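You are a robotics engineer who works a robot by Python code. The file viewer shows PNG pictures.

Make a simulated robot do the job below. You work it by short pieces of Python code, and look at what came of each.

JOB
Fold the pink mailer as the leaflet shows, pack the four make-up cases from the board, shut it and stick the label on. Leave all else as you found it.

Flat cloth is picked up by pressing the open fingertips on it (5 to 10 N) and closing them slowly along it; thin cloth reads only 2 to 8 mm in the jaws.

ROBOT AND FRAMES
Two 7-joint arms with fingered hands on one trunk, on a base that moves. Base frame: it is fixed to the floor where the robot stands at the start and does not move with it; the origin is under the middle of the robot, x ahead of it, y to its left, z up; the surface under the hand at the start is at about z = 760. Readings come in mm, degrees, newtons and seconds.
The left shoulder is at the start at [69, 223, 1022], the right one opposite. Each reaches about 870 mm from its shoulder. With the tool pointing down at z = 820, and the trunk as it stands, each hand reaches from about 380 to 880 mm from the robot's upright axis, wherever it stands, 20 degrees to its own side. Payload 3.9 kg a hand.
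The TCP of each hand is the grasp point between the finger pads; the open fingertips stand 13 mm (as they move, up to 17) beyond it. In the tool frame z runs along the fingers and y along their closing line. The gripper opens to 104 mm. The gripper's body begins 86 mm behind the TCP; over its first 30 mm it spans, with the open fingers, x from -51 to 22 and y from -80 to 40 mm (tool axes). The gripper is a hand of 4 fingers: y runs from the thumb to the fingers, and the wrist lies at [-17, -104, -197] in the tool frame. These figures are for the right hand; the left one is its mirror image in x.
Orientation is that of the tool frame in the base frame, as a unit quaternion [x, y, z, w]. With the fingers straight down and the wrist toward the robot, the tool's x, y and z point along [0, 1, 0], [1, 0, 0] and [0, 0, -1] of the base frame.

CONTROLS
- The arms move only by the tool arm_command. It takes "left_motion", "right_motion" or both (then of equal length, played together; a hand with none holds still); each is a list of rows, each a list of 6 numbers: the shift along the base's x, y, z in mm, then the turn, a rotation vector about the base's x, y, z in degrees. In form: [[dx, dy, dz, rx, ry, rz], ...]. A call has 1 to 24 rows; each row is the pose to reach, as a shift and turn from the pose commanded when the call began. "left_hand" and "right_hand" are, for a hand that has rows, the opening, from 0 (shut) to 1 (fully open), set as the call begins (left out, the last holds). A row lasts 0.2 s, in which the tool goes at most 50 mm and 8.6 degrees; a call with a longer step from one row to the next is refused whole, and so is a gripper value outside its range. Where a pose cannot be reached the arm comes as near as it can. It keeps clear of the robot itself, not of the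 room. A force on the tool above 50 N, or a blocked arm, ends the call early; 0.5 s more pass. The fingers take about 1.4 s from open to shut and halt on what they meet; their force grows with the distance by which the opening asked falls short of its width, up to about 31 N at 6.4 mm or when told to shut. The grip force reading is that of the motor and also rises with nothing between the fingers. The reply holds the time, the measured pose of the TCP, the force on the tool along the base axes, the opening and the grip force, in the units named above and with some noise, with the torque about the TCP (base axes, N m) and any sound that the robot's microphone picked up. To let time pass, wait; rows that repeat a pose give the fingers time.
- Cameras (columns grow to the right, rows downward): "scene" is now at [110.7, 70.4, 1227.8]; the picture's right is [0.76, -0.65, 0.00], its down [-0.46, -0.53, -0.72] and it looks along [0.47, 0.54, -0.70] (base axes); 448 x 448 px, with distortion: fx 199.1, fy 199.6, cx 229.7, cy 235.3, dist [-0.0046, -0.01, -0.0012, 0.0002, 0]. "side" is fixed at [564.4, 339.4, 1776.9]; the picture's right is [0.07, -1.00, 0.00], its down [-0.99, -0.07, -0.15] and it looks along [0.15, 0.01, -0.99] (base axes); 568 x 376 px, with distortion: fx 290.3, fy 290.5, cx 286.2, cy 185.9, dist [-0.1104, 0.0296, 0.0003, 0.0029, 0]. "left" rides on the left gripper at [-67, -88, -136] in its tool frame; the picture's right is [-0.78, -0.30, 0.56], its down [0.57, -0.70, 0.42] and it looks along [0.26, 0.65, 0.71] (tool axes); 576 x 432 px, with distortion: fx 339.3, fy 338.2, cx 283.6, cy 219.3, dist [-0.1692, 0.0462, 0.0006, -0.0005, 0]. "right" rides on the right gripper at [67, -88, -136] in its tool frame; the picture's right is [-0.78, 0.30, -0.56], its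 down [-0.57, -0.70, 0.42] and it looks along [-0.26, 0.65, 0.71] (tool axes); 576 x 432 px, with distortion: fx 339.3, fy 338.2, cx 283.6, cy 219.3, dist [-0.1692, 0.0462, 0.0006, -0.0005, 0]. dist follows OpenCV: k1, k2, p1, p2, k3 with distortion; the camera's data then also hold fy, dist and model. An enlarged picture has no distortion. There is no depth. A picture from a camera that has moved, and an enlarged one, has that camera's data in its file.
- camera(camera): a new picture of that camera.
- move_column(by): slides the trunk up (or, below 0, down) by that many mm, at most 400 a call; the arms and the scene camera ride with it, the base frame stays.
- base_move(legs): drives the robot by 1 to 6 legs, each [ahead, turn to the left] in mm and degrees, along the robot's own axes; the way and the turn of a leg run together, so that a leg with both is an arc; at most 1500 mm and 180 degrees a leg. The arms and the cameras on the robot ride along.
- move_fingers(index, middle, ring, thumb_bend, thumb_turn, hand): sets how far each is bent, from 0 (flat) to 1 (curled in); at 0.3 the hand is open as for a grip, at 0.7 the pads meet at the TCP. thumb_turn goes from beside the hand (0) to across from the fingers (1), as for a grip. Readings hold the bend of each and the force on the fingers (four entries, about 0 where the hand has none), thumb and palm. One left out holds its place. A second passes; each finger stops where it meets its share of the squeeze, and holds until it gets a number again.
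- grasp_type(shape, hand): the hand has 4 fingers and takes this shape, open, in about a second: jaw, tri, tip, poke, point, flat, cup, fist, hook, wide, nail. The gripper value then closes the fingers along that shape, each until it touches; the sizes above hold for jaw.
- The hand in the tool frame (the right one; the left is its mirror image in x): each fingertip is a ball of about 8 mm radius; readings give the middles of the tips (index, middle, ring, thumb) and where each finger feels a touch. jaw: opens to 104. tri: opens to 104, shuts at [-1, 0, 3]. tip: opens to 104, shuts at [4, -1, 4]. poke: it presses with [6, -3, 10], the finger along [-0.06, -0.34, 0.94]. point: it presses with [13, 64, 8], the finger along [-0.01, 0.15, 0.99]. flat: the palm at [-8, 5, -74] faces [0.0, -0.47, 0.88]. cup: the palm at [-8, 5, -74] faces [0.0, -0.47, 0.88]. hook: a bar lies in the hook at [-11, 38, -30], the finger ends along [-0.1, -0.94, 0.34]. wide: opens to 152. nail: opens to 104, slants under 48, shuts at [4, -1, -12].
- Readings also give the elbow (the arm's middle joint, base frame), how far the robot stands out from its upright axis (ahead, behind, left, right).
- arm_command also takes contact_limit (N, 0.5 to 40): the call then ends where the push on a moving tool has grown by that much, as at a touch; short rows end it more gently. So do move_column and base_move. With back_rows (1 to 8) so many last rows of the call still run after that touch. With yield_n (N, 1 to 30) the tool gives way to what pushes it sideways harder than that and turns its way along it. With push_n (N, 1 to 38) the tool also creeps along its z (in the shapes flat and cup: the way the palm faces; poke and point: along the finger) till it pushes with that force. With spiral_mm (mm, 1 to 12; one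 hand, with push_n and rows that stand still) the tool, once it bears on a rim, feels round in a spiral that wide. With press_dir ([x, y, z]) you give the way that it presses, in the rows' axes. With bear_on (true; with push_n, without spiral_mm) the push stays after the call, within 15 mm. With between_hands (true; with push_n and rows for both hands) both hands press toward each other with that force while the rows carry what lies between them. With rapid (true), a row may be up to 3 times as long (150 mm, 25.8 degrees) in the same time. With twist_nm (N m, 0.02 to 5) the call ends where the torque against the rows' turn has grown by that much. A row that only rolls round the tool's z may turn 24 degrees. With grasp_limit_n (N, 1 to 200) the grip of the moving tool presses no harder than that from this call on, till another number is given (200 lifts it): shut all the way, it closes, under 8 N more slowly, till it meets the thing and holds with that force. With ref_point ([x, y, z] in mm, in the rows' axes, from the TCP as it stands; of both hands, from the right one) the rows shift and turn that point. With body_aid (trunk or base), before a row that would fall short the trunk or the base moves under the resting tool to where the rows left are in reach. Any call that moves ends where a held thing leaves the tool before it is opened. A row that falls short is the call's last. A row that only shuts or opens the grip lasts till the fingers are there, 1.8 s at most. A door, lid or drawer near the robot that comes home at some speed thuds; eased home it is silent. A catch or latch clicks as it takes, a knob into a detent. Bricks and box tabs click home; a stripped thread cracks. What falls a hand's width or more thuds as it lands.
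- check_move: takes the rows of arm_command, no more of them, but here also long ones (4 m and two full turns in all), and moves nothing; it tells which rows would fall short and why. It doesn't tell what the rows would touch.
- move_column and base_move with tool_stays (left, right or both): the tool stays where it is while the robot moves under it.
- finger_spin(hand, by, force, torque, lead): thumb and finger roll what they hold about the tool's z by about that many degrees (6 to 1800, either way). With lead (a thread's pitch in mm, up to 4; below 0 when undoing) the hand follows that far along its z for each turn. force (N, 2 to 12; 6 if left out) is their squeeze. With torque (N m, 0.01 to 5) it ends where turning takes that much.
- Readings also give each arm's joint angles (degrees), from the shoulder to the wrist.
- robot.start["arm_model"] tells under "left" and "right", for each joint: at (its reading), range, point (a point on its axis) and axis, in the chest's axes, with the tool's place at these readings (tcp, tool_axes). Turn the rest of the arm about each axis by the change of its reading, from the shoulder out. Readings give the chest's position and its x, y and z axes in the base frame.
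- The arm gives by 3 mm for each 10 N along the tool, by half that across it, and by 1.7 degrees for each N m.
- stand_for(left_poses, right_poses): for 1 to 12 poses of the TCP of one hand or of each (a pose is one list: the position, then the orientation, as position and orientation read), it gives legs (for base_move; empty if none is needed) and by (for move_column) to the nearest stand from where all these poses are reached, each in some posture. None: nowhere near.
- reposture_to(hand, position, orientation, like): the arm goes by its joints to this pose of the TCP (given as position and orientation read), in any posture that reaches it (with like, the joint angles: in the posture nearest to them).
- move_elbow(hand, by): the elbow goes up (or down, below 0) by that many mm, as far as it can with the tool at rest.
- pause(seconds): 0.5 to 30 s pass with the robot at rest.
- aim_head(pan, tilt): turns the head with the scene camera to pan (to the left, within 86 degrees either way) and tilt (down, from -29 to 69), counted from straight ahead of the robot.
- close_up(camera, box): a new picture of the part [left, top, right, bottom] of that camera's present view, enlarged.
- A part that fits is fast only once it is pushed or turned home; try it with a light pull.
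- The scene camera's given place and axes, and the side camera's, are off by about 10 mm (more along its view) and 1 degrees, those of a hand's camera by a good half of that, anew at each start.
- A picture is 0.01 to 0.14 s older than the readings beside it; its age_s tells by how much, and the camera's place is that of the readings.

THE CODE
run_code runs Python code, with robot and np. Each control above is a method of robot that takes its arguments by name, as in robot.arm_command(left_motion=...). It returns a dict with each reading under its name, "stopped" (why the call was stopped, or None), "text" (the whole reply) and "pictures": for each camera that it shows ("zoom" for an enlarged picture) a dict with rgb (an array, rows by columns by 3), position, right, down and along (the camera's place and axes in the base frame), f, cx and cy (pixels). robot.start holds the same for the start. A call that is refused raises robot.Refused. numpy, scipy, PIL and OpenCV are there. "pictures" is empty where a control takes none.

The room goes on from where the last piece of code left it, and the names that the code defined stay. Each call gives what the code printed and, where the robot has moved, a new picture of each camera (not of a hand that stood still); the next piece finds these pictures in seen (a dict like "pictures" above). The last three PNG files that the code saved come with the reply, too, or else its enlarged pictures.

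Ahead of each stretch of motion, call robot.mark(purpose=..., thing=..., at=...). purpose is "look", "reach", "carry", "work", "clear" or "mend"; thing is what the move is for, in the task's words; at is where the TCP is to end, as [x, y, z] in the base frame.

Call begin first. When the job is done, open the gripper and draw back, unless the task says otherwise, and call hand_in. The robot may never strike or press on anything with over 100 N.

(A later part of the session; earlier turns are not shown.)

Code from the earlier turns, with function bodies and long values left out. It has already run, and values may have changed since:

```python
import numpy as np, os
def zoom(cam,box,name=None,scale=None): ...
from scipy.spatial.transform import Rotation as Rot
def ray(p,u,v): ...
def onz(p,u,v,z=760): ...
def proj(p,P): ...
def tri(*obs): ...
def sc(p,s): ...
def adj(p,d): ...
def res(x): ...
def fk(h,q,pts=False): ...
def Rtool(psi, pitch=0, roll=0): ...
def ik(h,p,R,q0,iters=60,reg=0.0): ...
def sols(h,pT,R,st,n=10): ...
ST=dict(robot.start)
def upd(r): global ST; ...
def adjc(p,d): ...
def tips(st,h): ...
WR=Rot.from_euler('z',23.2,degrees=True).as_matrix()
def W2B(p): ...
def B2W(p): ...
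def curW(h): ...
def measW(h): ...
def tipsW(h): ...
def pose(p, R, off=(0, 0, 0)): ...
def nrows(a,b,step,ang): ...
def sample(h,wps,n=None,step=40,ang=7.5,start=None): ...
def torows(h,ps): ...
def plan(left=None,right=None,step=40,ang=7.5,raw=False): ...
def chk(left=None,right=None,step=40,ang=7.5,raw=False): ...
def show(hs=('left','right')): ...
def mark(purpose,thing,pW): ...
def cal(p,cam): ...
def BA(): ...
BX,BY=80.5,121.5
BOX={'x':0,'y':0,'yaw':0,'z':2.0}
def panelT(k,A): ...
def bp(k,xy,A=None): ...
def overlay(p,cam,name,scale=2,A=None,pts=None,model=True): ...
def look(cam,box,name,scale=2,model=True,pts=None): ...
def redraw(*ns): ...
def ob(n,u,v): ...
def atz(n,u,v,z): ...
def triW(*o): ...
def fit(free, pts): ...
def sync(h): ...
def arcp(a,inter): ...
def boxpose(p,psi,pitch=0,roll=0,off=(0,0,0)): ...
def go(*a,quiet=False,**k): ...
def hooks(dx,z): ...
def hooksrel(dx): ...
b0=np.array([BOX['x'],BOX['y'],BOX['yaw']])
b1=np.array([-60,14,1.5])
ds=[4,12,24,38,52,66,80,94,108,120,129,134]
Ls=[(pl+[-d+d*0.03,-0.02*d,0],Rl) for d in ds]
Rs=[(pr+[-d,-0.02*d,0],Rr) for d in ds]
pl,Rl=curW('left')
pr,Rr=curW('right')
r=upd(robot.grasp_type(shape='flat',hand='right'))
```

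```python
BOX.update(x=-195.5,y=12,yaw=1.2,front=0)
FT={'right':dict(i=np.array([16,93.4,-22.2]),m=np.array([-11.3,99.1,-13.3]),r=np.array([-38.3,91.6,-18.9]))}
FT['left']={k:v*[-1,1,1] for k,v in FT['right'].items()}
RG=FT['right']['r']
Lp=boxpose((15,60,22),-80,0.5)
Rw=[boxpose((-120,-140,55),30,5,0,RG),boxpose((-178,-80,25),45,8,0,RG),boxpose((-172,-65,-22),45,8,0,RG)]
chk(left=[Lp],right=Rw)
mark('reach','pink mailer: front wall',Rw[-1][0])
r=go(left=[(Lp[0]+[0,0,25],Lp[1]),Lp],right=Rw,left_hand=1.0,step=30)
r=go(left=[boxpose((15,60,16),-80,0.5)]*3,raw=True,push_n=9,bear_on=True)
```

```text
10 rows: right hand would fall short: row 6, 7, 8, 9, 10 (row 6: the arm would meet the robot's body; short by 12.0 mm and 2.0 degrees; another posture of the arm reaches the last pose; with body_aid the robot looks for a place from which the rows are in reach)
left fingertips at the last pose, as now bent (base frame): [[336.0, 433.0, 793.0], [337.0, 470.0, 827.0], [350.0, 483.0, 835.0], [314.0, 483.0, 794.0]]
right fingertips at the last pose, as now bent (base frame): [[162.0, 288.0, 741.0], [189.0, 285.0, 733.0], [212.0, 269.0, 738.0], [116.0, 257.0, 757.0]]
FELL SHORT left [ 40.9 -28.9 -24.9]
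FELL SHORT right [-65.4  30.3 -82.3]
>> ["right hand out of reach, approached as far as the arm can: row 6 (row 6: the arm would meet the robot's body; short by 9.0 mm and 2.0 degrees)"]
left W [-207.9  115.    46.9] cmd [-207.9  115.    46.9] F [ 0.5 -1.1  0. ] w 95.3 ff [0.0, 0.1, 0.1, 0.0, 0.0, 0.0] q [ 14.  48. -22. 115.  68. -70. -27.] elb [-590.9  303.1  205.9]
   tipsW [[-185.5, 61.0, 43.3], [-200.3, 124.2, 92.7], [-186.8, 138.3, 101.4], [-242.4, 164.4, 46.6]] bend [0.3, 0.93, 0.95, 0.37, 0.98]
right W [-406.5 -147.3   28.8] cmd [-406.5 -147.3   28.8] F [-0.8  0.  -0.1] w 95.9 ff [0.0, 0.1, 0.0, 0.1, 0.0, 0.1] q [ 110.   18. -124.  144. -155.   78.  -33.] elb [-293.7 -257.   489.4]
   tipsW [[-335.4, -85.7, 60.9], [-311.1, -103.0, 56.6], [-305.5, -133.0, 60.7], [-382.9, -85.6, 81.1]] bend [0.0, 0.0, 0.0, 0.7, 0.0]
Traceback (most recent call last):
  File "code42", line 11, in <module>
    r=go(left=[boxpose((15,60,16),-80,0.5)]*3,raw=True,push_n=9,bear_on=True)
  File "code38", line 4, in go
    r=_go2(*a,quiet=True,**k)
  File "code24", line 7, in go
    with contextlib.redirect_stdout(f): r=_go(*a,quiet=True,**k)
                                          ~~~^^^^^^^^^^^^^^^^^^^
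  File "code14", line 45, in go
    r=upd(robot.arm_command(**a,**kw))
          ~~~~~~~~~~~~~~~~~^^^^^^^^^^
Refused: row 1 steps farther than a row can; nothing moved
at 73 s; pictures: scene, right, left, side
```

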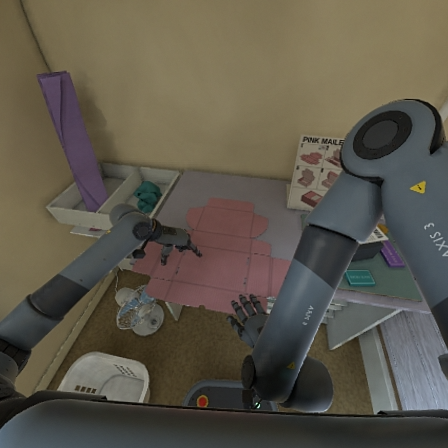

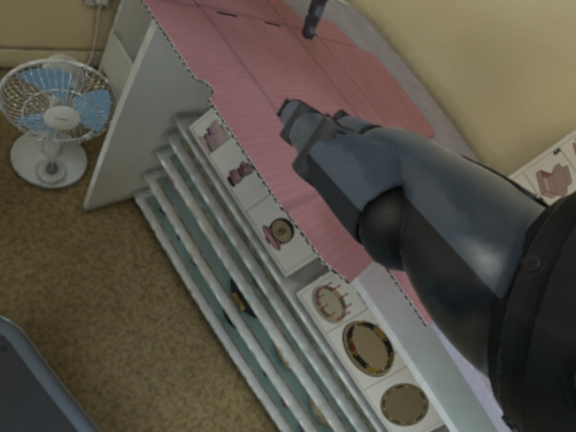

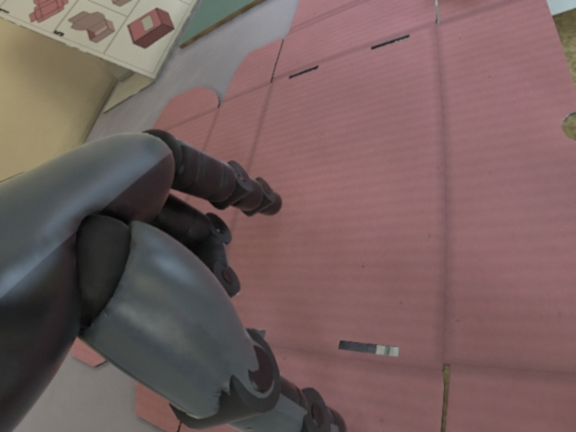

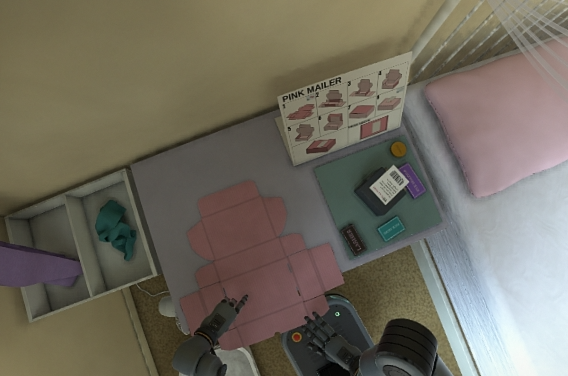

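```python
print(ST['right_fingertips'],ST['left_fingertips'])
def chestT():
    return np.array(ST['chest position']),np.array(ST['chest axes']).T
def ikW(h,ps,q0):
    c,Rc=chestT();return ik(h,Rc.T@(W2B(ps[0])-c),Rc.T@WR@ps[1],q0,80)
def armW(h,q):
    c,Rc=chestT();P=fk(h,q,True)[2];return B2W(P@Rc.T+c)
qA=[15,48,-22,115,68,-70,-27]
for nm,ps in {'fw0':boxpose((-175,-40,-40),70,5,0,RG),'fw0b':boxpose((-175,-60,-35),60,0,0,RG),'fw1':boxpose((-60,-30,50),70,5,0,RG),'lid0':boxpose((230,-150,10),65,0,0,RG),'lid1':boxpose((160,-150,130),90,0,0,RG),'lid2':boxpose((40,-150,150),100,0,0,RG),
  'wing0':boxpose((-55,-250,-20),50,0,0,RG),'wing1':boxpose((0,-120,140),90,0,0,RG),'wing2':boxpose((0,-90,30),90,-40,0,RG)}.items():
    q,e=ikW('right',ps,qA);qA=q;A_=armW('right',q);print(nm,np.round(q),round(e,1),'elb',A_[3],'wr',A_[5])
```

```text
[[16.4, 95.0, -24.2], [-10.9, 106.5, -19.0], [-39.5, 96.3, -24.0], [40.9, 56.1, -47.7]] [[-12.7, 57.1, 3.0], [11.0, -3.7, -45.9], [30.1, -7.6, -54.7], [0.2, -60.2, 1.1]]
fw0 [-23.  34. -55. 131.   6. -49. -10.] 0.1 elb [-662.7 -503.8  153.6] wr [-457.9 -224.3  119.9]
fw0b [-31.  28. -56. 133.  -8. -56.  -2.] 0.1 elb [-706.3 -477.8  156.5] wr [-482.5 -213.2  142.6]
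fw1 [ -5.  26. -42. 134.  25. -70. -11.] 0.2 elb [-568.5 -464.7  121.9] wr [-343.2 -212.   209.9]
lid0 [ 30.  28. -23.  82.  57. -67. -35.] 0.2 elb [-388.4 -434.   181.4] wr [ -61.4 -303.8  187.7]
lid1 [ 36.  37. -18.  91.  77. -89. -49.] 0.0 elb [-363.9 -467.5  223. ] wr [ -49.8 -331.1  307.6]
lid2 [ 23.  42. -13. 115.  83. -95. -46.] 0.0 elb [-415.2 -508.9  203.5] wr [-135.4 -333.6  327.6]
wing0 [-35.  34. -18. 138.  30. -57. -19.] 0.0 elb [-703.8 -520.8  182.9] wr [-384.9 -378.4  157.6]
wing1 [ 14.  44. -17. 130.  74. -87. -30.] 0.0 elb [-453.8 -525.8  190.6] wr [-210.4 -304.4  317.6]
wing2 [  43.   34.  -53.  114.   56. -107.   -9.] 0.0 elb [-344.8 -434.9  227.4] wr [-214.3 -114.4  292.1]
at 73 s; pictures: none, as the robot has not moved
```

```python
FT={'right':dict(i=np.array([16.4,95,-24.2]),m=np.array([-10.9,106.5,-19]),r=np.array([-39.5,96.3,-24]),t=np.array([40.9,56.1,-47.7]))}
FT['left']={k:v*[-1,1,1] for k,v in FT['right'].items()};RG=FT['right']['r']
_go3=go
def go(*a,check=True,**k):
    if check:
        d=plan(k.get('left'),k.get('right'),k.get('step',40),k.get('ang',7.5),k.get('raw',False));n=len(next(iter(d.values())))
        if n>24:
            idx=np.unique(np.round(np.linspace(0,n-1,24)).astype(int));d={h:[v[i] for i in idx] for h,v in d.items()}
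        t=robot.check_move(**{h+'_motion':torows(h,v) for h,v in d.items()})['text']
        if 'every row is in reach' not in t: raise Exception('NOT RUN: '+t)
    return _go3(*a,**k)
def repost(h,ps,like):
    r=upd(robot.reposture_to(hand=h,position=[float(x) for x in W2B(ps[0])],orientation=[float(x) for x in Rot.from_matrix(WR@ps[1]).as_quat()],like=[float(x) for x in like]))
    sync(h);print(r['stopped']);show([h]);return r
pr,Rr=curW('right')
mark('mend','right arm posture',(-400,-220,180))
r=go(left=[boxpose((15,60,18),-80,0.8)],right=[(np.array([-370,-200,180]),Rr)],step=30)
tgt=boxpose((-160,-110,200),65,0,0,RG);q,e=ikW('right',tgt,[-10,40,-30,130,30,-70,-15]);print(q,e)
repost('right',tgt,q)
```

```text
Traceback (most recent call last):
  File "code44", line 18, in <module>
    r=go(left=[boxpose((15,60,18),-80,0.8)],right=[(np.array([-370,-200,180]),Rr)],step=30)
  File "code44", line 11, in go
    if 'every row is in reach' not in t: raise Exception('NOT RUN: '+t)
                                         ^^^^^^^^^^^^^^^^^^^^^^^^^^^^^^
Exception: NOT RUN: right hand would fall short: row 1, 2, 3, 4, 5, 6 (row 1: the arm would meet the robot's body; short by 23.0 mm and 0.0 degrees; the last pose is in reach with the trunk moved by -200.0 mm; with body_aid the robot looks for a place from which the rows are in reach)
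left fingertips at the last pose, as now bent (base frame): [[353.0, 405.0, 777.0], [337.0, 470.0, 825.0], [351.0, 483.0, 833.0], [297.0, 509.0, 777.0]]
right fingertips at the last pose, as now bent (base frame): [[305.0, 220.0, 971.0], [335.0, 213.0, 967.0], [352.0, 189.0, 970.0], [262.0, 201.0, 991.0]]
at 74 s; pictures: scene, side
```

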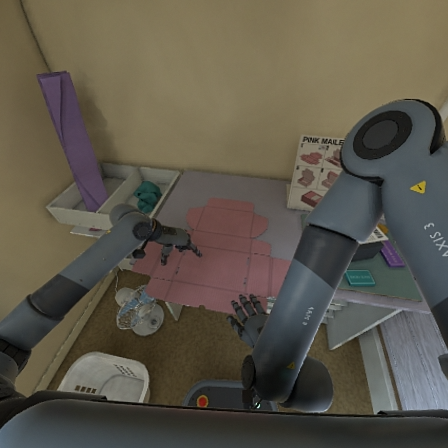

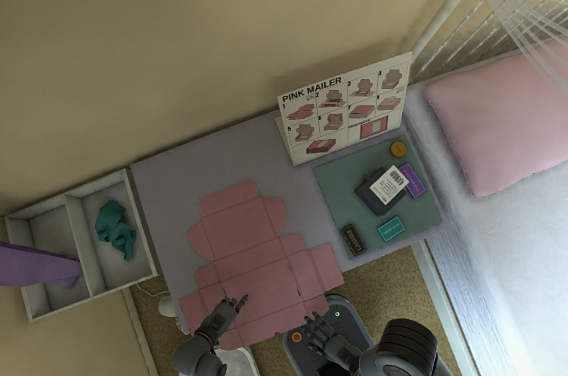

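```python
up=(np.array([-270,-190,170.]),Rtool(55,0))
q,e=ikW('right',up,[10,40,-20,125,60,-80,-25]);print(q,e)
r=go(left=[boxpose((15,60,18),-80,0.8)],right=[up],step=35)
repost('right',up,q)
```

```text
[   1.8   -9.2  -17.4  143.     9.9 -114.   -23.2] 7.246931593606639
Traceback (most recent call last):
  File "code45", line 4, in <module>
    r=go(left=[boxpose((15,60,18),-80,0.8)],right=[up],step=35)
  File "code44", line 11, in go
    if 'every row is in reach' not in t: raise Exception('NOT RUN: '+t)
                                         ^^^^^^^^^^^^^^^^^^^^^^^^^^^^^^
Exception: NOT RUN: right hand would fall short: row 1, 2, 3, 4, 5, 6 (row 1: the arm would meet the robot's body; short by 19.0 mm and 2.0 degrees; another posture of the arm reaches the last pose; with body_aid the robot looks for a place from which the rows are in reach)
left fingertips at the last pose, as now bent (base frame): [[353.0, 405.0, 777.0], [337.0, 470.0, 825.0], [351.0, 483.0, 833.0], [297.0, 509.0, 777.0]]
right fingertips at the last pose, as now bent (base frame): [[355.0, 280.0, 953.0], [385.0, 285.0, 948.0], [411.0, 271.0, 952.0], [324.0, 247.0, 976.0]]
at 77 s; pictures: scene, side
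```

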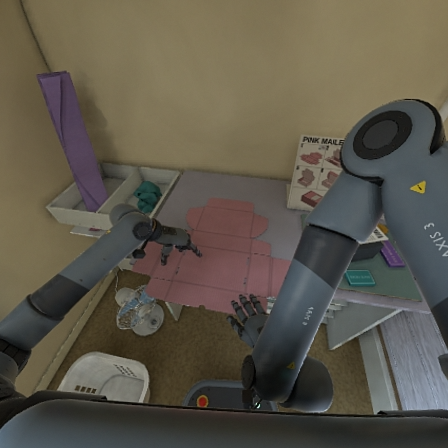

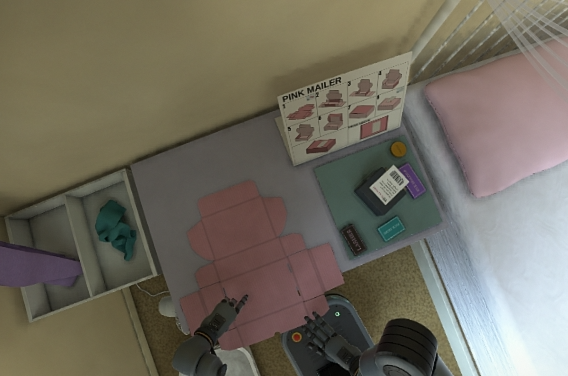

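```python
pr,Rr=curW('right')
def test(h,wps,**k):
    d=plan(**{h:wps},**k)[h]
    if len(d)>24: d=[d[i] for i in np.unique(np.round(np.linspace(0,len(d)-1,24)).astype(int))]
    return robot.check_move(**{h+'_motion':torows(h,d)})['text'].split('\n')[0]
for nm,w in {'fwd':[(pr+[80,0,0],Rr),(pr+[200,0,130],Rr)],'fwdR':[(pr+[60,-50,10],Rr),(pr+[200,-80,140],Rr)],'back':[(pr+[80,-50,20],Rtool(15,0)),(np.array([-180,-230,170.]),Rtool(30,0))],'yaw':[(pr+[40,0,0],Rtool(55,0)),(np.array([-200,-190,170.]),Rtool(65,0))]}.items(): print(nm,test('right',w))
```

```text
fwd every row is in reach
fwdR right hand would fall short: row 1, 2, 3, 4, 5, 6, 7 (row 1: the arm would meet the robot's body; short by 8.0 mm and 0.0 degrees; another posture of the arm reaches the last pose; with body_aid the robot looks for a place from which the rows are in reach)
back every row is in reach
yaw right hand would fall short: row 8, 9 (row 8: joint 3, 5 at its end (1 is at the shoulder); short by 15.0 mm and 1.0 degrees; another posture of the arm reaches the last pose; with body_aid the robot looks for a place from which the rows are in reach)
at 80 s; pictures: scene, side
```

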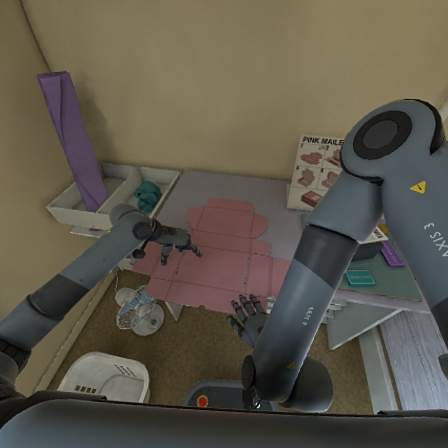

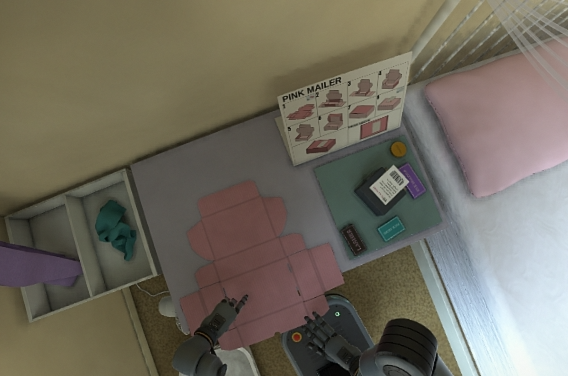

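```python
r=go(left=[boxpose((15,60,18),-80,0.8)],right=[(pr+[80,-50,20],Rtool(15,0)),(np.array([-180,-230,170.]),Rtool(30,0))])
tgt=(np.array([-240,-220,130.]),Rtool(65,0))
q,e=ikW('right',tgt,[10,45,-20,125,65,-85,-25]);print(q,e)
q0=np.array(ST['right_joint angles']);c,Rc=chestT()
for t in np.linspace(0,1,9):
    tcp,Rt,P,_=fk('right',q0+(q-q0)*t,True)
    f=lambda o:B2W(c+Rc@(tcp+Rt@np.array(o)))
    print(round(t,2),'tcp',f([0,0,0]),'tip',f([-11,106,-19]),'cam',f([67,-88,-136]),'elb',B2W(c+Rc@P[3]))
```

```text
left W [-181.8   71.1   19.5] cmd [-181.8   72.3   18. ] F [-0.4  0.4  0.5] w 95.3 ff [0.1, 0.0, 0.1, 0.0, 0.0, 0.0] q [ 26.  42. -30. 100.  79. -76. -52.] elb [-524.3  275.3  204.6]
   tipsW [[-183.5, 12.6, 17.1], [-171.8, 77.3, 65.4], [-153.8, 84.8, 74.1], [-193.0, 130.2, 17.8]] bend [0.3, 0.93, 0.95, 0.37, 0.98]
right W [-180.7 -230.5  169.7] cmd [-180. -230.  170.] F [0.5 0.3 0. ] w 95.9 ff [0.1, 0.0, 0.1, 0.1, 0.0, 0.1] q [ 136.   74. -147.  122. -102.   22. -126.] elb [-401.8 -510.7  595.3]
   tipsW [[-106.2, -169.3, 193.9], [-82.7, -187.3, 188.7], [-77.5, -217.2, 193.7], [-152.1, -167.2, 217.4]] bend [0.0, 0.0, 0.0, 0.7, 0.0]
[  4.1  44.8 -14.5 141.   56.4 -81.8  -5.5] 0.22627449634956256
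0.0 tcp [-181.5 -230.   168.9] tip [ -84. -187.  188.] cam [-291.1 -215.9  305. ] elb [-402.8 -511.4  593.2]
0.12 tcp [-266.5  -84.8  188.2] tip [-160.4  -65.3  178.4] cam [-312.9 -135.5  349.4] elb [-361.9 -500.2  557. ]
0.25 tcp [-311.4   15.4  263.5] tip [-220.5   24.   205.4] cam [-299.  -100.8  394.2] elb [-330.8 -494.4  507. ]
0.38 tcp [-291.2   55.8  346.7] tip [-245.6   75.6  250.5] cam [-260.7 -106.4  405.6] elb [-314.1 -494.3  447. ]
0.5 tcp [-222.9   39.3  384.6] tip [-232.7   88.4  288.7] cam [-229.8 -135.5  373.7] elb [-314.9 -499.4  381.9]
0.62 tcp [-154.2  -16.7  354.6] tip [-196.    65.7  298.2] cam [-231.3 -170.3  320.1] elb [-335.  -508.7  317.4]
0.75 tcp [-129.3  -88.7  275.6] tip [-160.8   14.7  270.2] cam [-263.1 -201.8  276.7] elb [-374.1 -520.4  259. ]
0.88 tcp [-162.7 -158.7  189.1] tip [-152.7  -53.7  213.5] cam [-304.5 -232.9  260.6] elb [-430.9 -532.6  212.4]
1.0 tcp [-240.1 -220.1  130. ] tip [-185.3 -128.6  149. ] cam [-338.1 -271.5  266. ] elb [-502.1 -542.8  182.6]
at 86 s; pictures: scene, right, left, side
```

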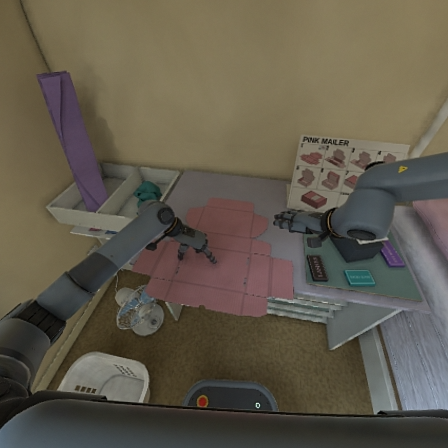

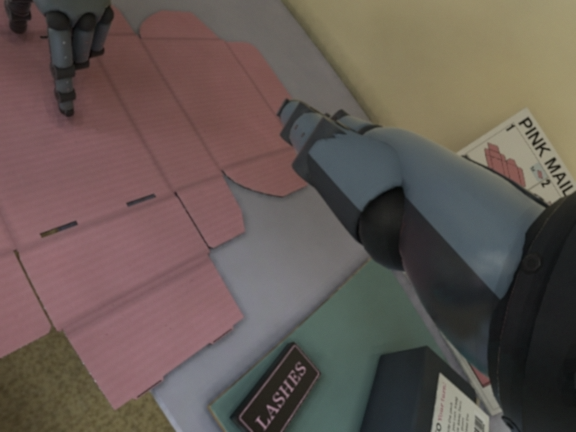

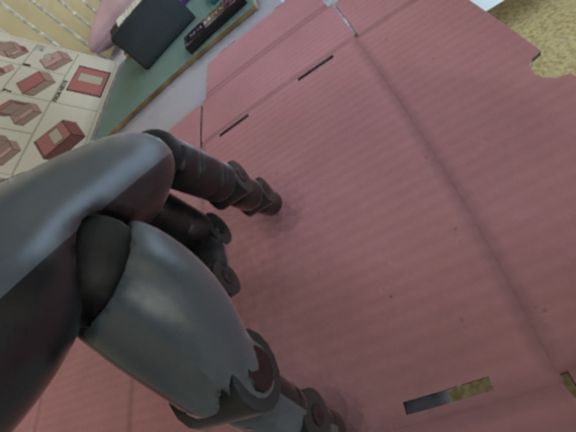

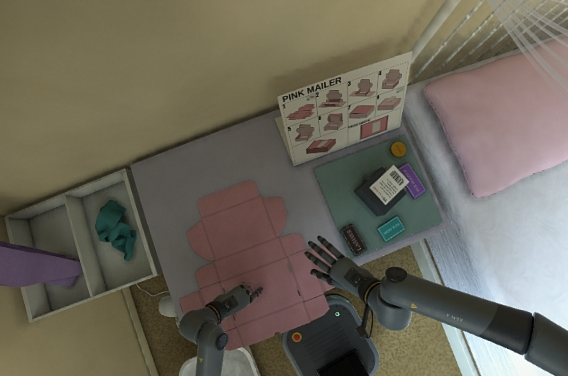

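```python
tgt=(np.array([-230,-220,110.]),Rtool(70,0))
q,e=ikW('right',tgt,[10,45,-20,125,65,-85,-25]);print(q,e)
try: repost('right',tgt,q)
except robot.Refused as ex: print('refused',ex)
mark('reach','pink mailer: hold the base',boxpose((15,60,12),-80)[0])
r=go(left=[boxpose((15,60,15),-80,0.8)]*3,raw=True,push_n=9,bear_on=True)
```

```text
[  4.9  43.9 -15.4 136.4  59.1 -80.5 -13.1] 0.11122312292079364
None
right W [-229.8 -220.3  110.7] cmd [-229.8 -220.3  110.7] F [-0.5 -0.1  0.2] w 95.9 ff [0.1, 0.0, 0.1, 0.0, 0.0, 0.1] q [  5.  45. -16. 136.  60. -79. -12.] elb [-498.6 -543.1  184.7]
   tipsW [[-212.6, -125.4, 134.7], [-183.1, -123.9, 129.5], [-159.7, -143.3, 134.4], [-248.9, -153.5, 158.4]] bend [0.0, 0.0, 0.0, 0.7, 0.0]
>> ['left_mean force: [-0.63, -0.29, 7.25]', 'left_still pressing with: 9', 'left_touch: [[-11.5, 58.6, 8.7], -, -, [-2.1, -65.6, 7.1]]', 'right_mean force: [0.19, -0.2, 0.03]']
left W [-180.9   72.6   10.8] cmd [-180.9   72.6   10.8] F [-0.1  1.7  8.5] w 94.8 ff [2.4, 0.1, 0.1, 0.0, 7.0, 0.1] q [ 26.  41. -30.  99.  78. -75. -53.] elb [-524.7  270.7  200.5]
   tipsW [[-182.6, 14.1, 8.5], [-171.2, 78.9, 56.7], [-153.3, 86.5, 65.6], [-191.9, 132.3, 9.6]] bend [0.3, 0.93, 0.95, 0.39, 0.98]
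at 96 s; pictures: scene, right, left, side
```

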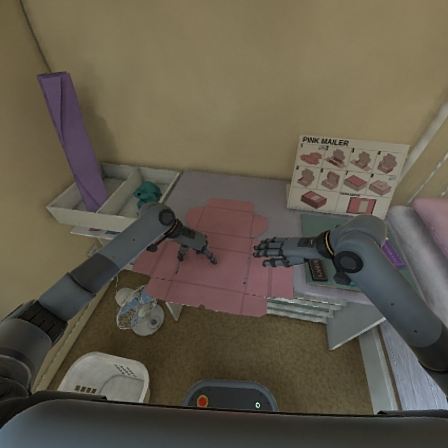

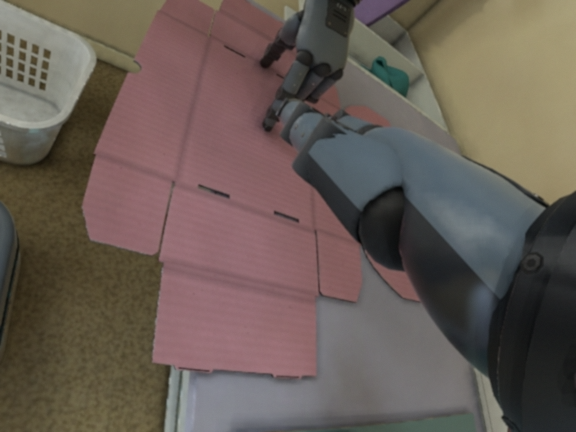

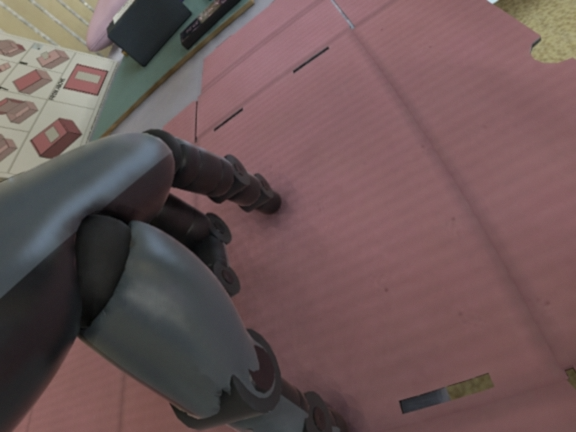

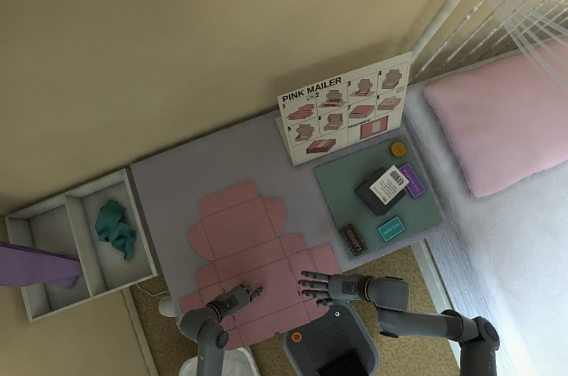

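```python
def fw(a,y=-35,r=52):
    a=np.radians(a);return boxpose((-BX-r*np.cos(a)-9.5*np.sin(a),y,1+r*np.sin(a)-9.5*np.cos(a)),65,5,0,RG)
pre=[boxpose((-150,-75,70),65,5,0,RG),boxpose((-172,-45,25),65,5,0,RG),boxpose((-170,-35,-25),65,5,0,RG),boxpose((-150,-35,-36),65,5,0,RG),boxpose((-134,-35,-30),65,5,0,RG)]
mark('reach','pink mailer: front wall',pre[-1][0])
r=go(right=pre,step=30)
mark('work','pink mailer: raise the front wall',fw(115)[0])
r=go(right=[fw(a) for a in range(0,116,5)],step=12)
BOX['front']=115
look('scene',[130,200,300,340],'c',2.3)
```

```text
>> ['left_still pressing with: 9', 'left_touch: [[-14.1, 53.0, 11.9], -, -, [-3.4, -63.3, 7.4]]', 'right_touch: [-, -, [-42.0, 64.2, -61.9], -]']
right W [-404.6  -95.9  -63.8] cmd [-402.7  -95.7  -62.3] F [-1.8 -0.9 -1.4] w 95.9 ff [0.0, 0.0, 2.6, 0.0, 0.1, 0.0] q [  64.   48. -127.  124.  -27.  -43.  100.] elb [-316.9 -473.6  313.1]
   tipsW [[-382.3, -4.5, -31.5], [-352.5, -4.7, -35.7], [-331.4, -25.9, -32.2], [-421.1, -32.0, -11.4]] bend [0.0, 0.0, 0.01, 0.7, 0.0]
>> ['left_still pressing with: 9', 'left_touch: [[-14.9, 51.5, 11.8], -, -, [-3.4, -61.0, 10.0]]', 'right_touch: [-, -, [-44.1, 105.2, -26.4], -]']
right W [-338.   -93.6   19. ] cmd [-335.9  -94.3   19.8] F [-3.5 -1.9 -1.2] w 95.9 ff [0.1, 0.0, 3.8, 0.0, 0.0, 0.0] q [  80.   58. -125.  132.  -13.  -33.   95.] elb [-309.7 -488.3  400. ]
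   tipsW [[-316.7, -2.2, 51.6], [-286.9, -2.0, 47.5], [-266.0, -21.6, 55.6], [-355.3, -30.1, 71.6]] bend [0.0, 0.0, 0.0, 0.7, 0.0]
at 107 s; pictures: scene, right, left, side, c.png
```

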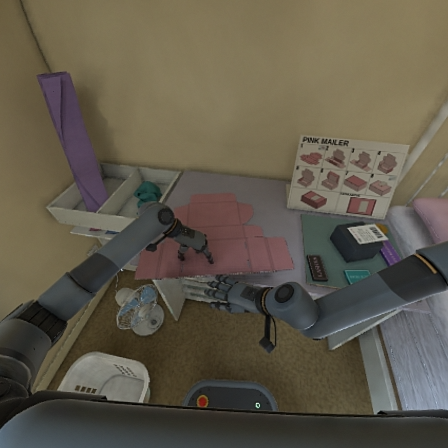

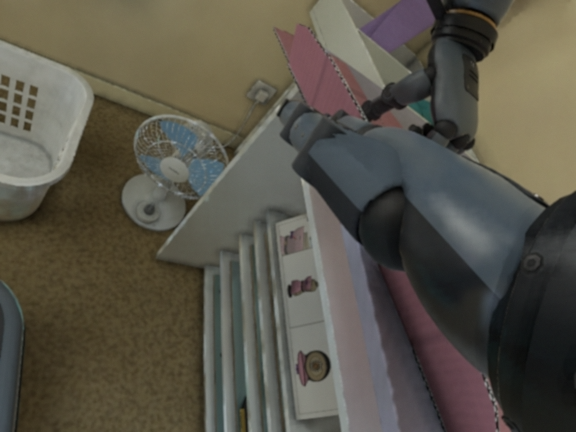

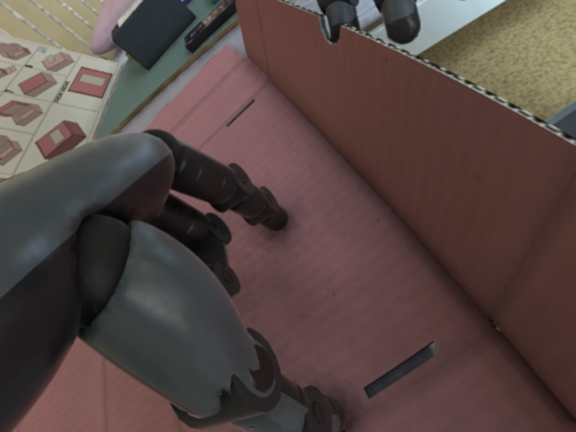

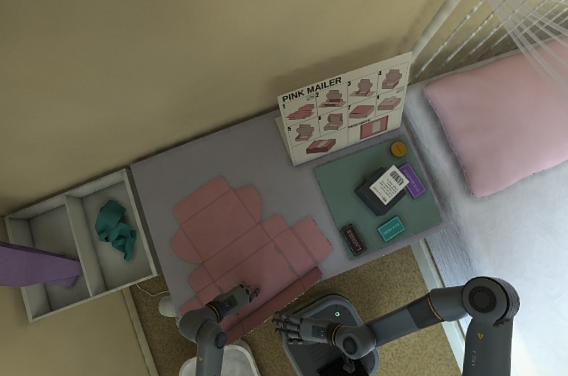

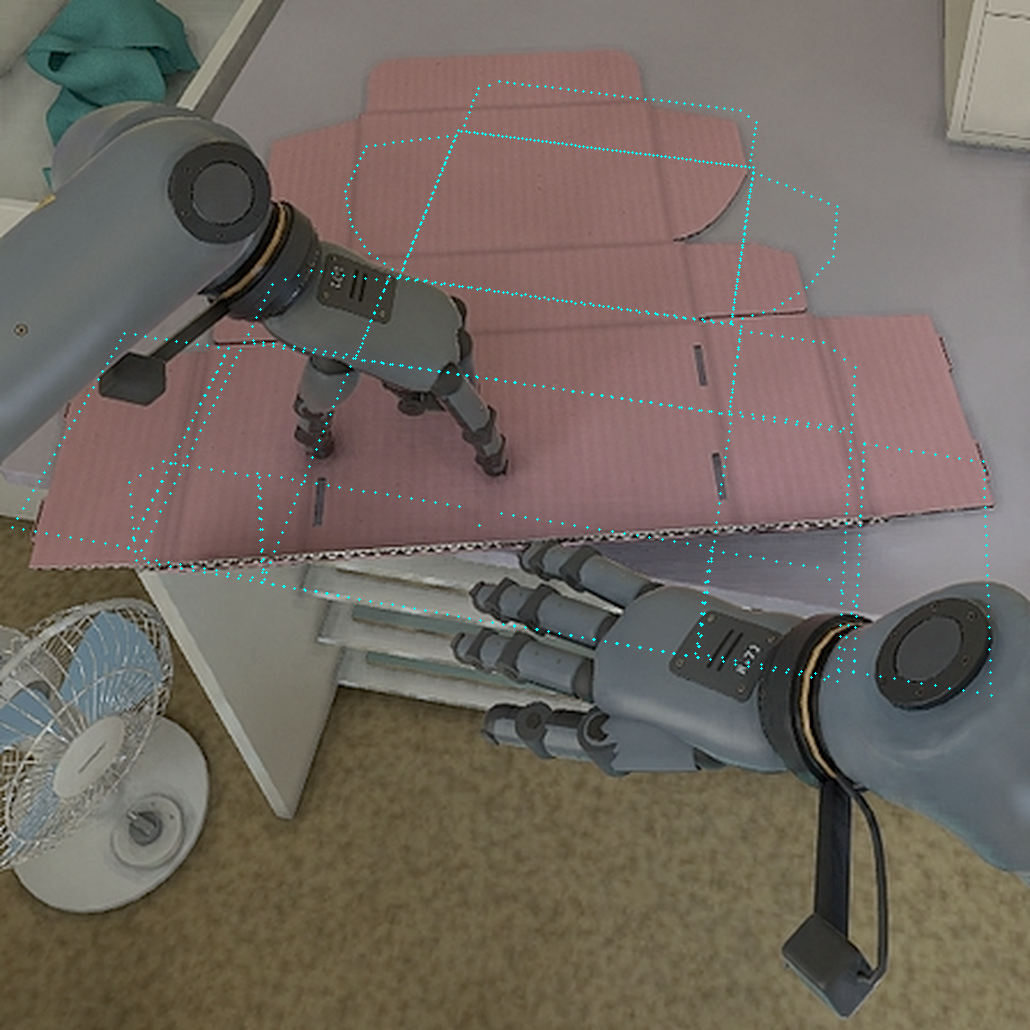

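```python
look('left',None,'a',model=False);look('side',[150,160,350,360],'b',2,model=False)
fit(['x','y','yaw'],[('c',702,318,'base',(BX,-BY)),('c',993,506,'inR',(-73.5,-274)),('c',932,317,'inR',(73.5,-274)),('c',674,241,'lid',(154,-113)),('c',30,567,'inL',(-73.5,274)),('a',994,651,'base',(-BX,BY))])
```

```text
{'x': -150.7, 'y': 16.6, 'yaw': 15.8} res mm [1.3 1.2 1.3 1.1 0.9 1.8]
at 111 s; pictures: a.png, b.png
```

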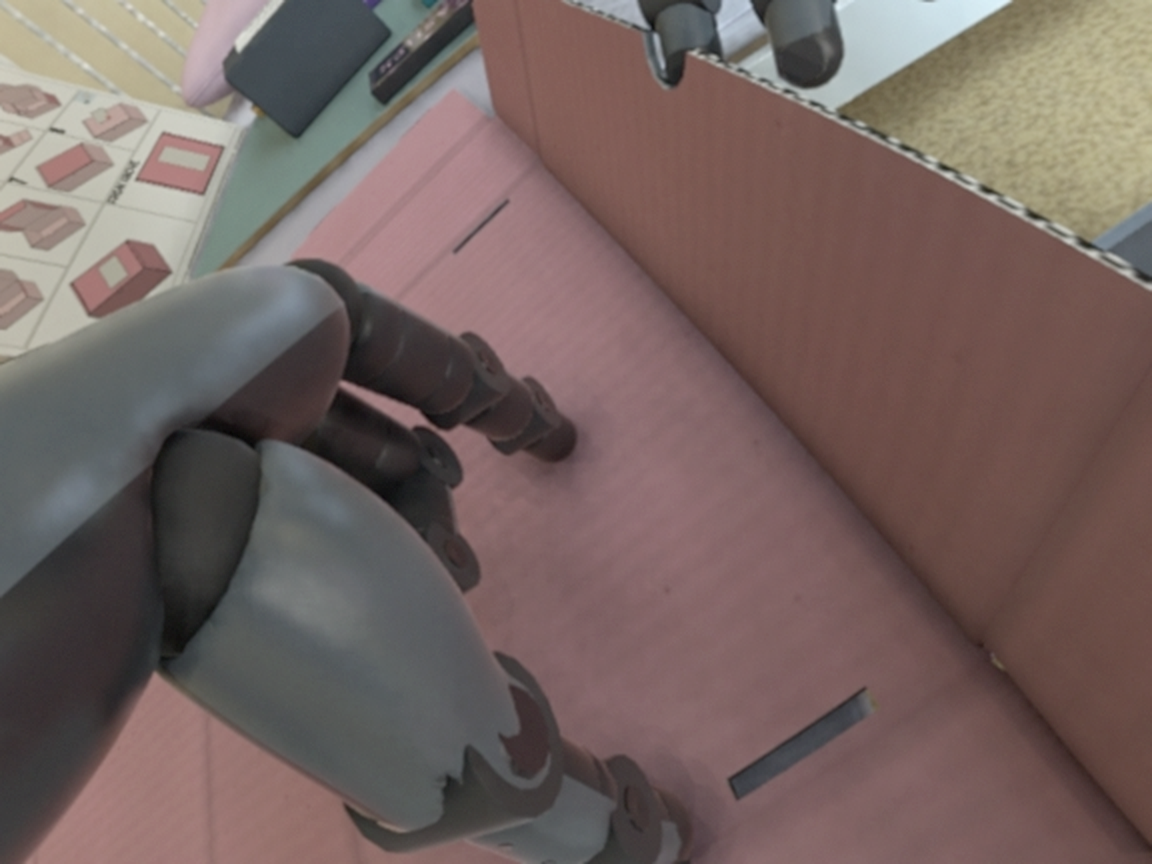

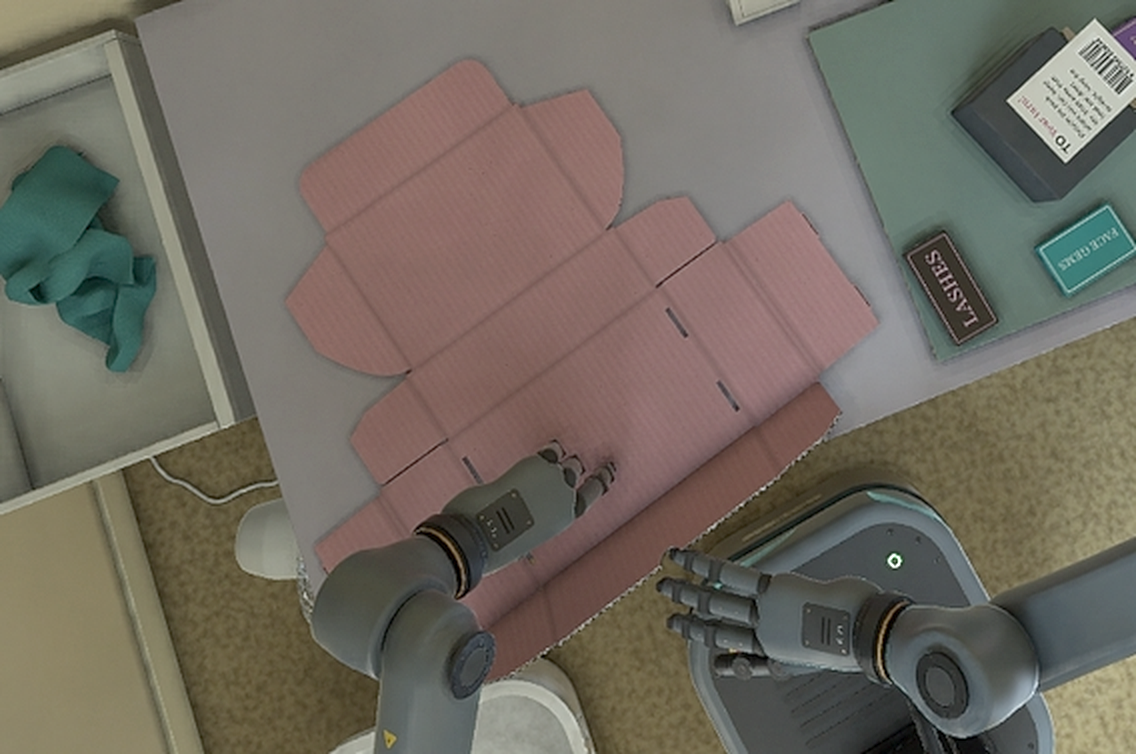

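```python
fit(['front'],[('a',690,54,'front',(-151,11)),('a',648,33,'front',(-151,-11)),('b',842,413,'efR',(-132,-195))])
pr,Rr=curW('right')
mark('mend','pink mailer: front wall',pr+[-45,-10,-10])
r=go(right=[(pr+[-25,-8,2],Rr),(pr+[-45,-12,-8],Rr)],step=15)
look('left',None,'a');look('side',[150,160,350,360],'b',2)
```

```text
{'front': 61.0} res mm [1.3 1.  2.5]
>> ['left_still pressing with: 9', 'left_touch: [[-14.6, 52.6, 11.4], -, -, [-4.9, -61.9, 9.2]]']
right W [-380.9 -107.1   10.7] cmd [-380.9 -106.3   11.8] F [-0.1 -0.2  0.3] w 95.9 ff [0.1, 0.1, 0.0, 0.0, 0.0, 0.0] q [  74.   58. -128.  136.  -19.  -40.   95.] elb [-313.9 -499.3  382.7]
   tipsW [[-358.7, -15.9, 43.3], [-328.9, -16.0, 39.2], [-307.5, -37.0, 43.3], [-397.7, -43.3, 63.1]] bend [0.0, 0.0, 0.0, 0.7, 0.0]
at 116 s; pictures: scene, right, side, a.png, b.png
```

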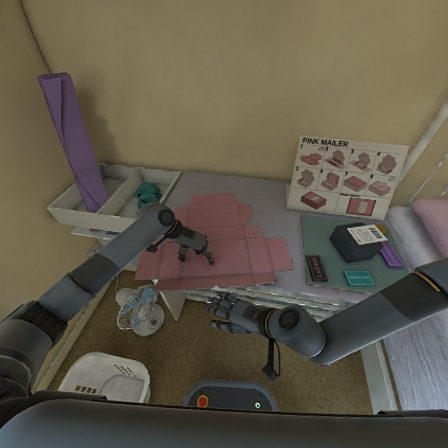

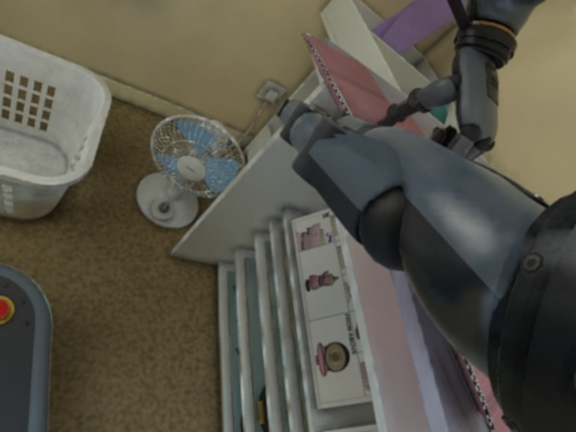

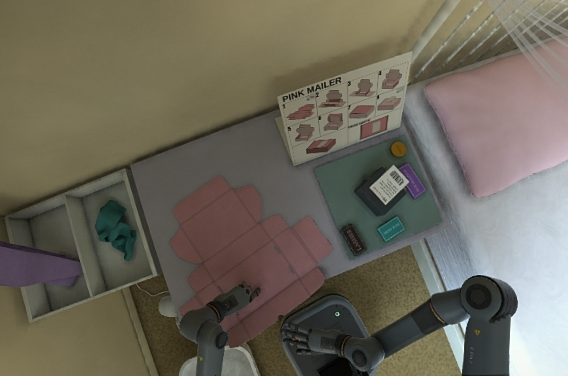

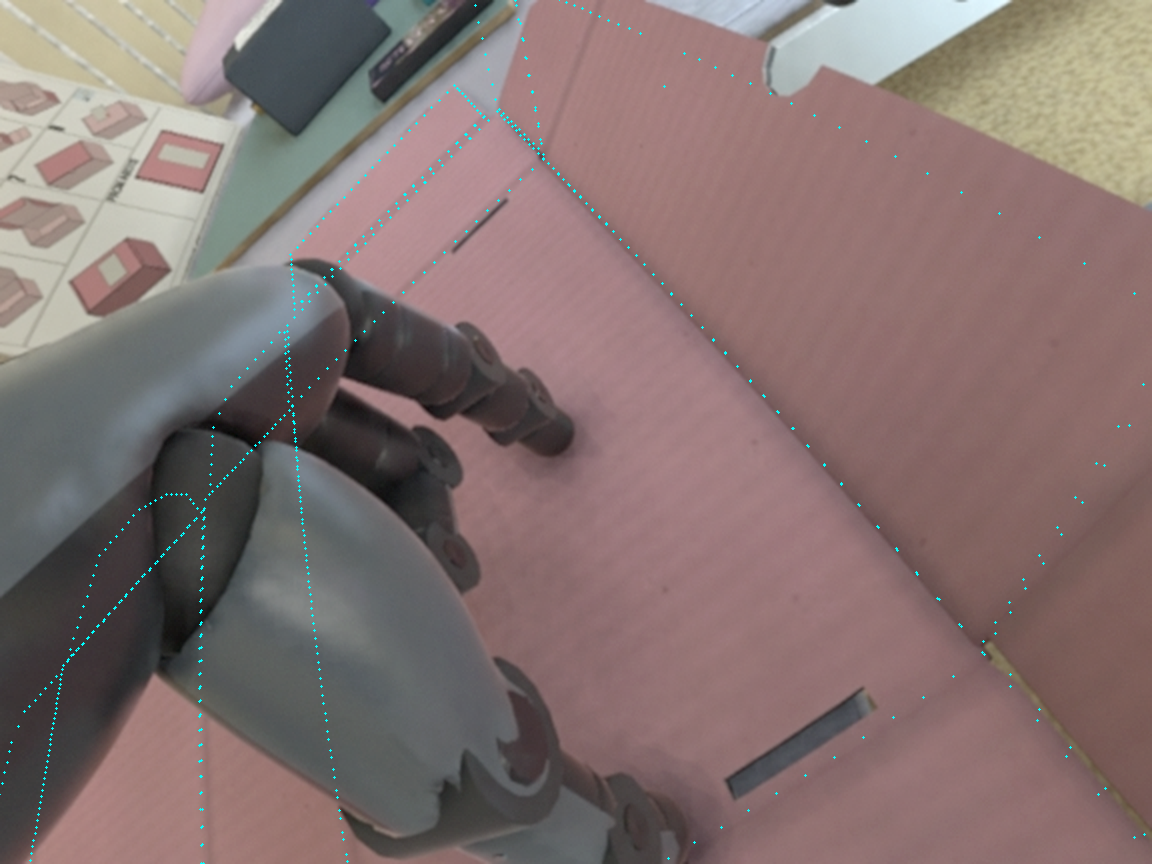

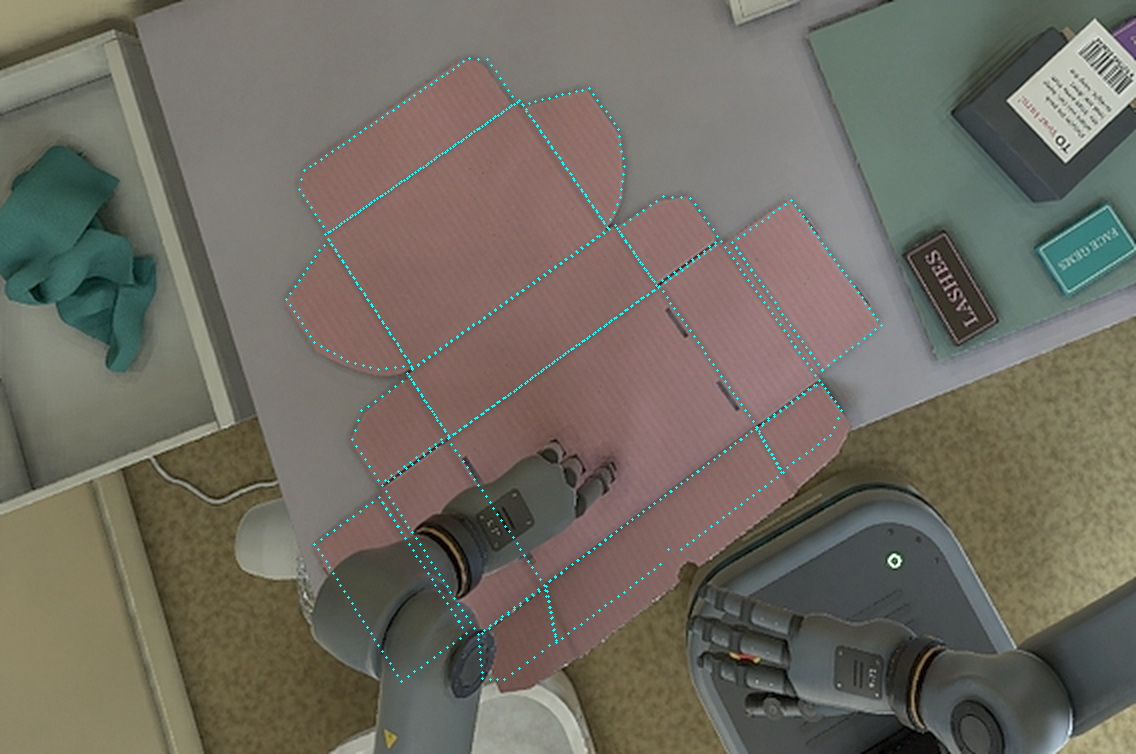

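```python
fit(['front'],[('a',822,67,'front',(-151,11)),('a',772,44,'front',(-151,-11)),('b',696,568,'front',(-151,-11)),('b',680,579,'front',(-151,11))])
print(B2W(tips(ST,'left')))
def toBox(p): return (np.array(p)-[BOX['x'],BOX['y'],0])@Rot.from_euler('z',BOX['yaw'],degrees=True).as_matrix()
print(toBox(tipsW('left')),toBox(tipsW('right')))
```

```text
{'front': 30.3} res mm [0.  0.8 3.2 1.7]
[[-182.3   21.4    9.6]
 [-171.8   79.    59.9]
 [-153.8   86.6   68.7]
 [-192.5  126.2   12.2]]
[[-29.1  13.3   9.6]
 [ -3.3  65.7  59.9]
 [ 16.   68.2  68.7]
 [-10.4 116.8  12.2]] [[-209.    25.4   43.3]
 [-180.4   17.2   39.2]
 [-165.5   -8.9   43.3]
 [-254.     9.6   63.1]]
at 116 s; pictures: none, as the robot has not moved
```

```python
def fw(a,y=48,r=48,psi=52,pit=25):
    a=np.radians(a);return boxpose((-BX-r*np.cos(a)-9.5*np.sin(a),y,1+r*np.sin(a)-9.5*np.cos(a)),psi,pit,0,RG)
sync('left');pl,Rl=curW('left')
Lw=[(pl+[0,0,12],Rl),boxpose((22,55,24),-85,0),boxpose((22,55,15),-85,0)]
Rw=[boxpose((-168,25,15),55,18,0,RG),boxpose((-150,48,8),52,25,0,RG)]
print(test('right',Rw+[fw(a) for a in range(25,130,10)]))
mark('mend','pink mailer: hold and front wall',Rw[-1][0])
r=go(left=Lw,right=Rw,step=15)
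r=go(left=[Lw[-1]]*5,raw=True,push_n=22,bear_on=True)
```

```text
every row is in reach
>> ['left_touch: [[-12.0, 57.6, 8.8], -, -, [-0.7, -61.8, 8.8]]']
left W [-145.2   77.7   10.5] cmd [-144.5   75.5   15. ] F [-1.4 -0.   4. ] w 97.4 ff [3.6, 0.0, 0.0, 0.1, 1.0, 0.0] q [ 29.  38. -31.  94.  74. -72. -45.] elb [-510.   263.8  205.4]
   tipsW [[-135.5, 19.1, 7.5], [-136.1, 85.0, 56.4], [-119.6, 95.4, 65.1], [-167.3, 134.5, 9.3]] bend [0.31, 0.93, 0.95, 0.35, 0.97]
right W [-373.2  -34.4  -55.5] cmd [-373.8  -34.5  -54.4] F [ 0.2 -0.7  0.6] w 95.9 ff [0.1, 0.0, 0.1, 0.0, 0.0, 0.1] q [  48.   47. -110.  109.  -59.  -34.  116.] elb [-352.6 -490.   257.9]
   tipsW [[-359.7, 42.1, 6.5], [-329.6, 43.5, 6.7], [-307.9, 22.4, 6.9], [-399.5, 9.6, 11.4]] bend [0.0, 0.0, 0.0, 0.7, 0.0]
>> ['left_mean force: [-3.01, 0.23, 17.27]', 'left_still pressing with: 22', 'left_touch: [[-15.2, 61.4, 8.0], -, -, [-0.1, -61.0, 6.7]]', 'right_mean force: [0.21, 0.15, 0.0]']
left W [-143.2   75.    10.1] cmd [-143.2   75.    10.1] F [-4.2  1.8 22.5] w 94.3 ff [13.4, 0.1, 0.0, 0.0, 8.6, 0.0] q [ 29.  38. -31.  93.  74. -71. -46.] elb [-507.9  261.4  201.8]
   tipsW [[-133.8, 16.4, 7.0], [-134.5, 82.7, 56.0], [-118.1, 93.2, 64.8], [-164.7, 132.2, 9.7]] bend [0.32, 0.93, 0.95, 0.11, 0.98]
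at 122 s; pictures: scene, right, left, side
```

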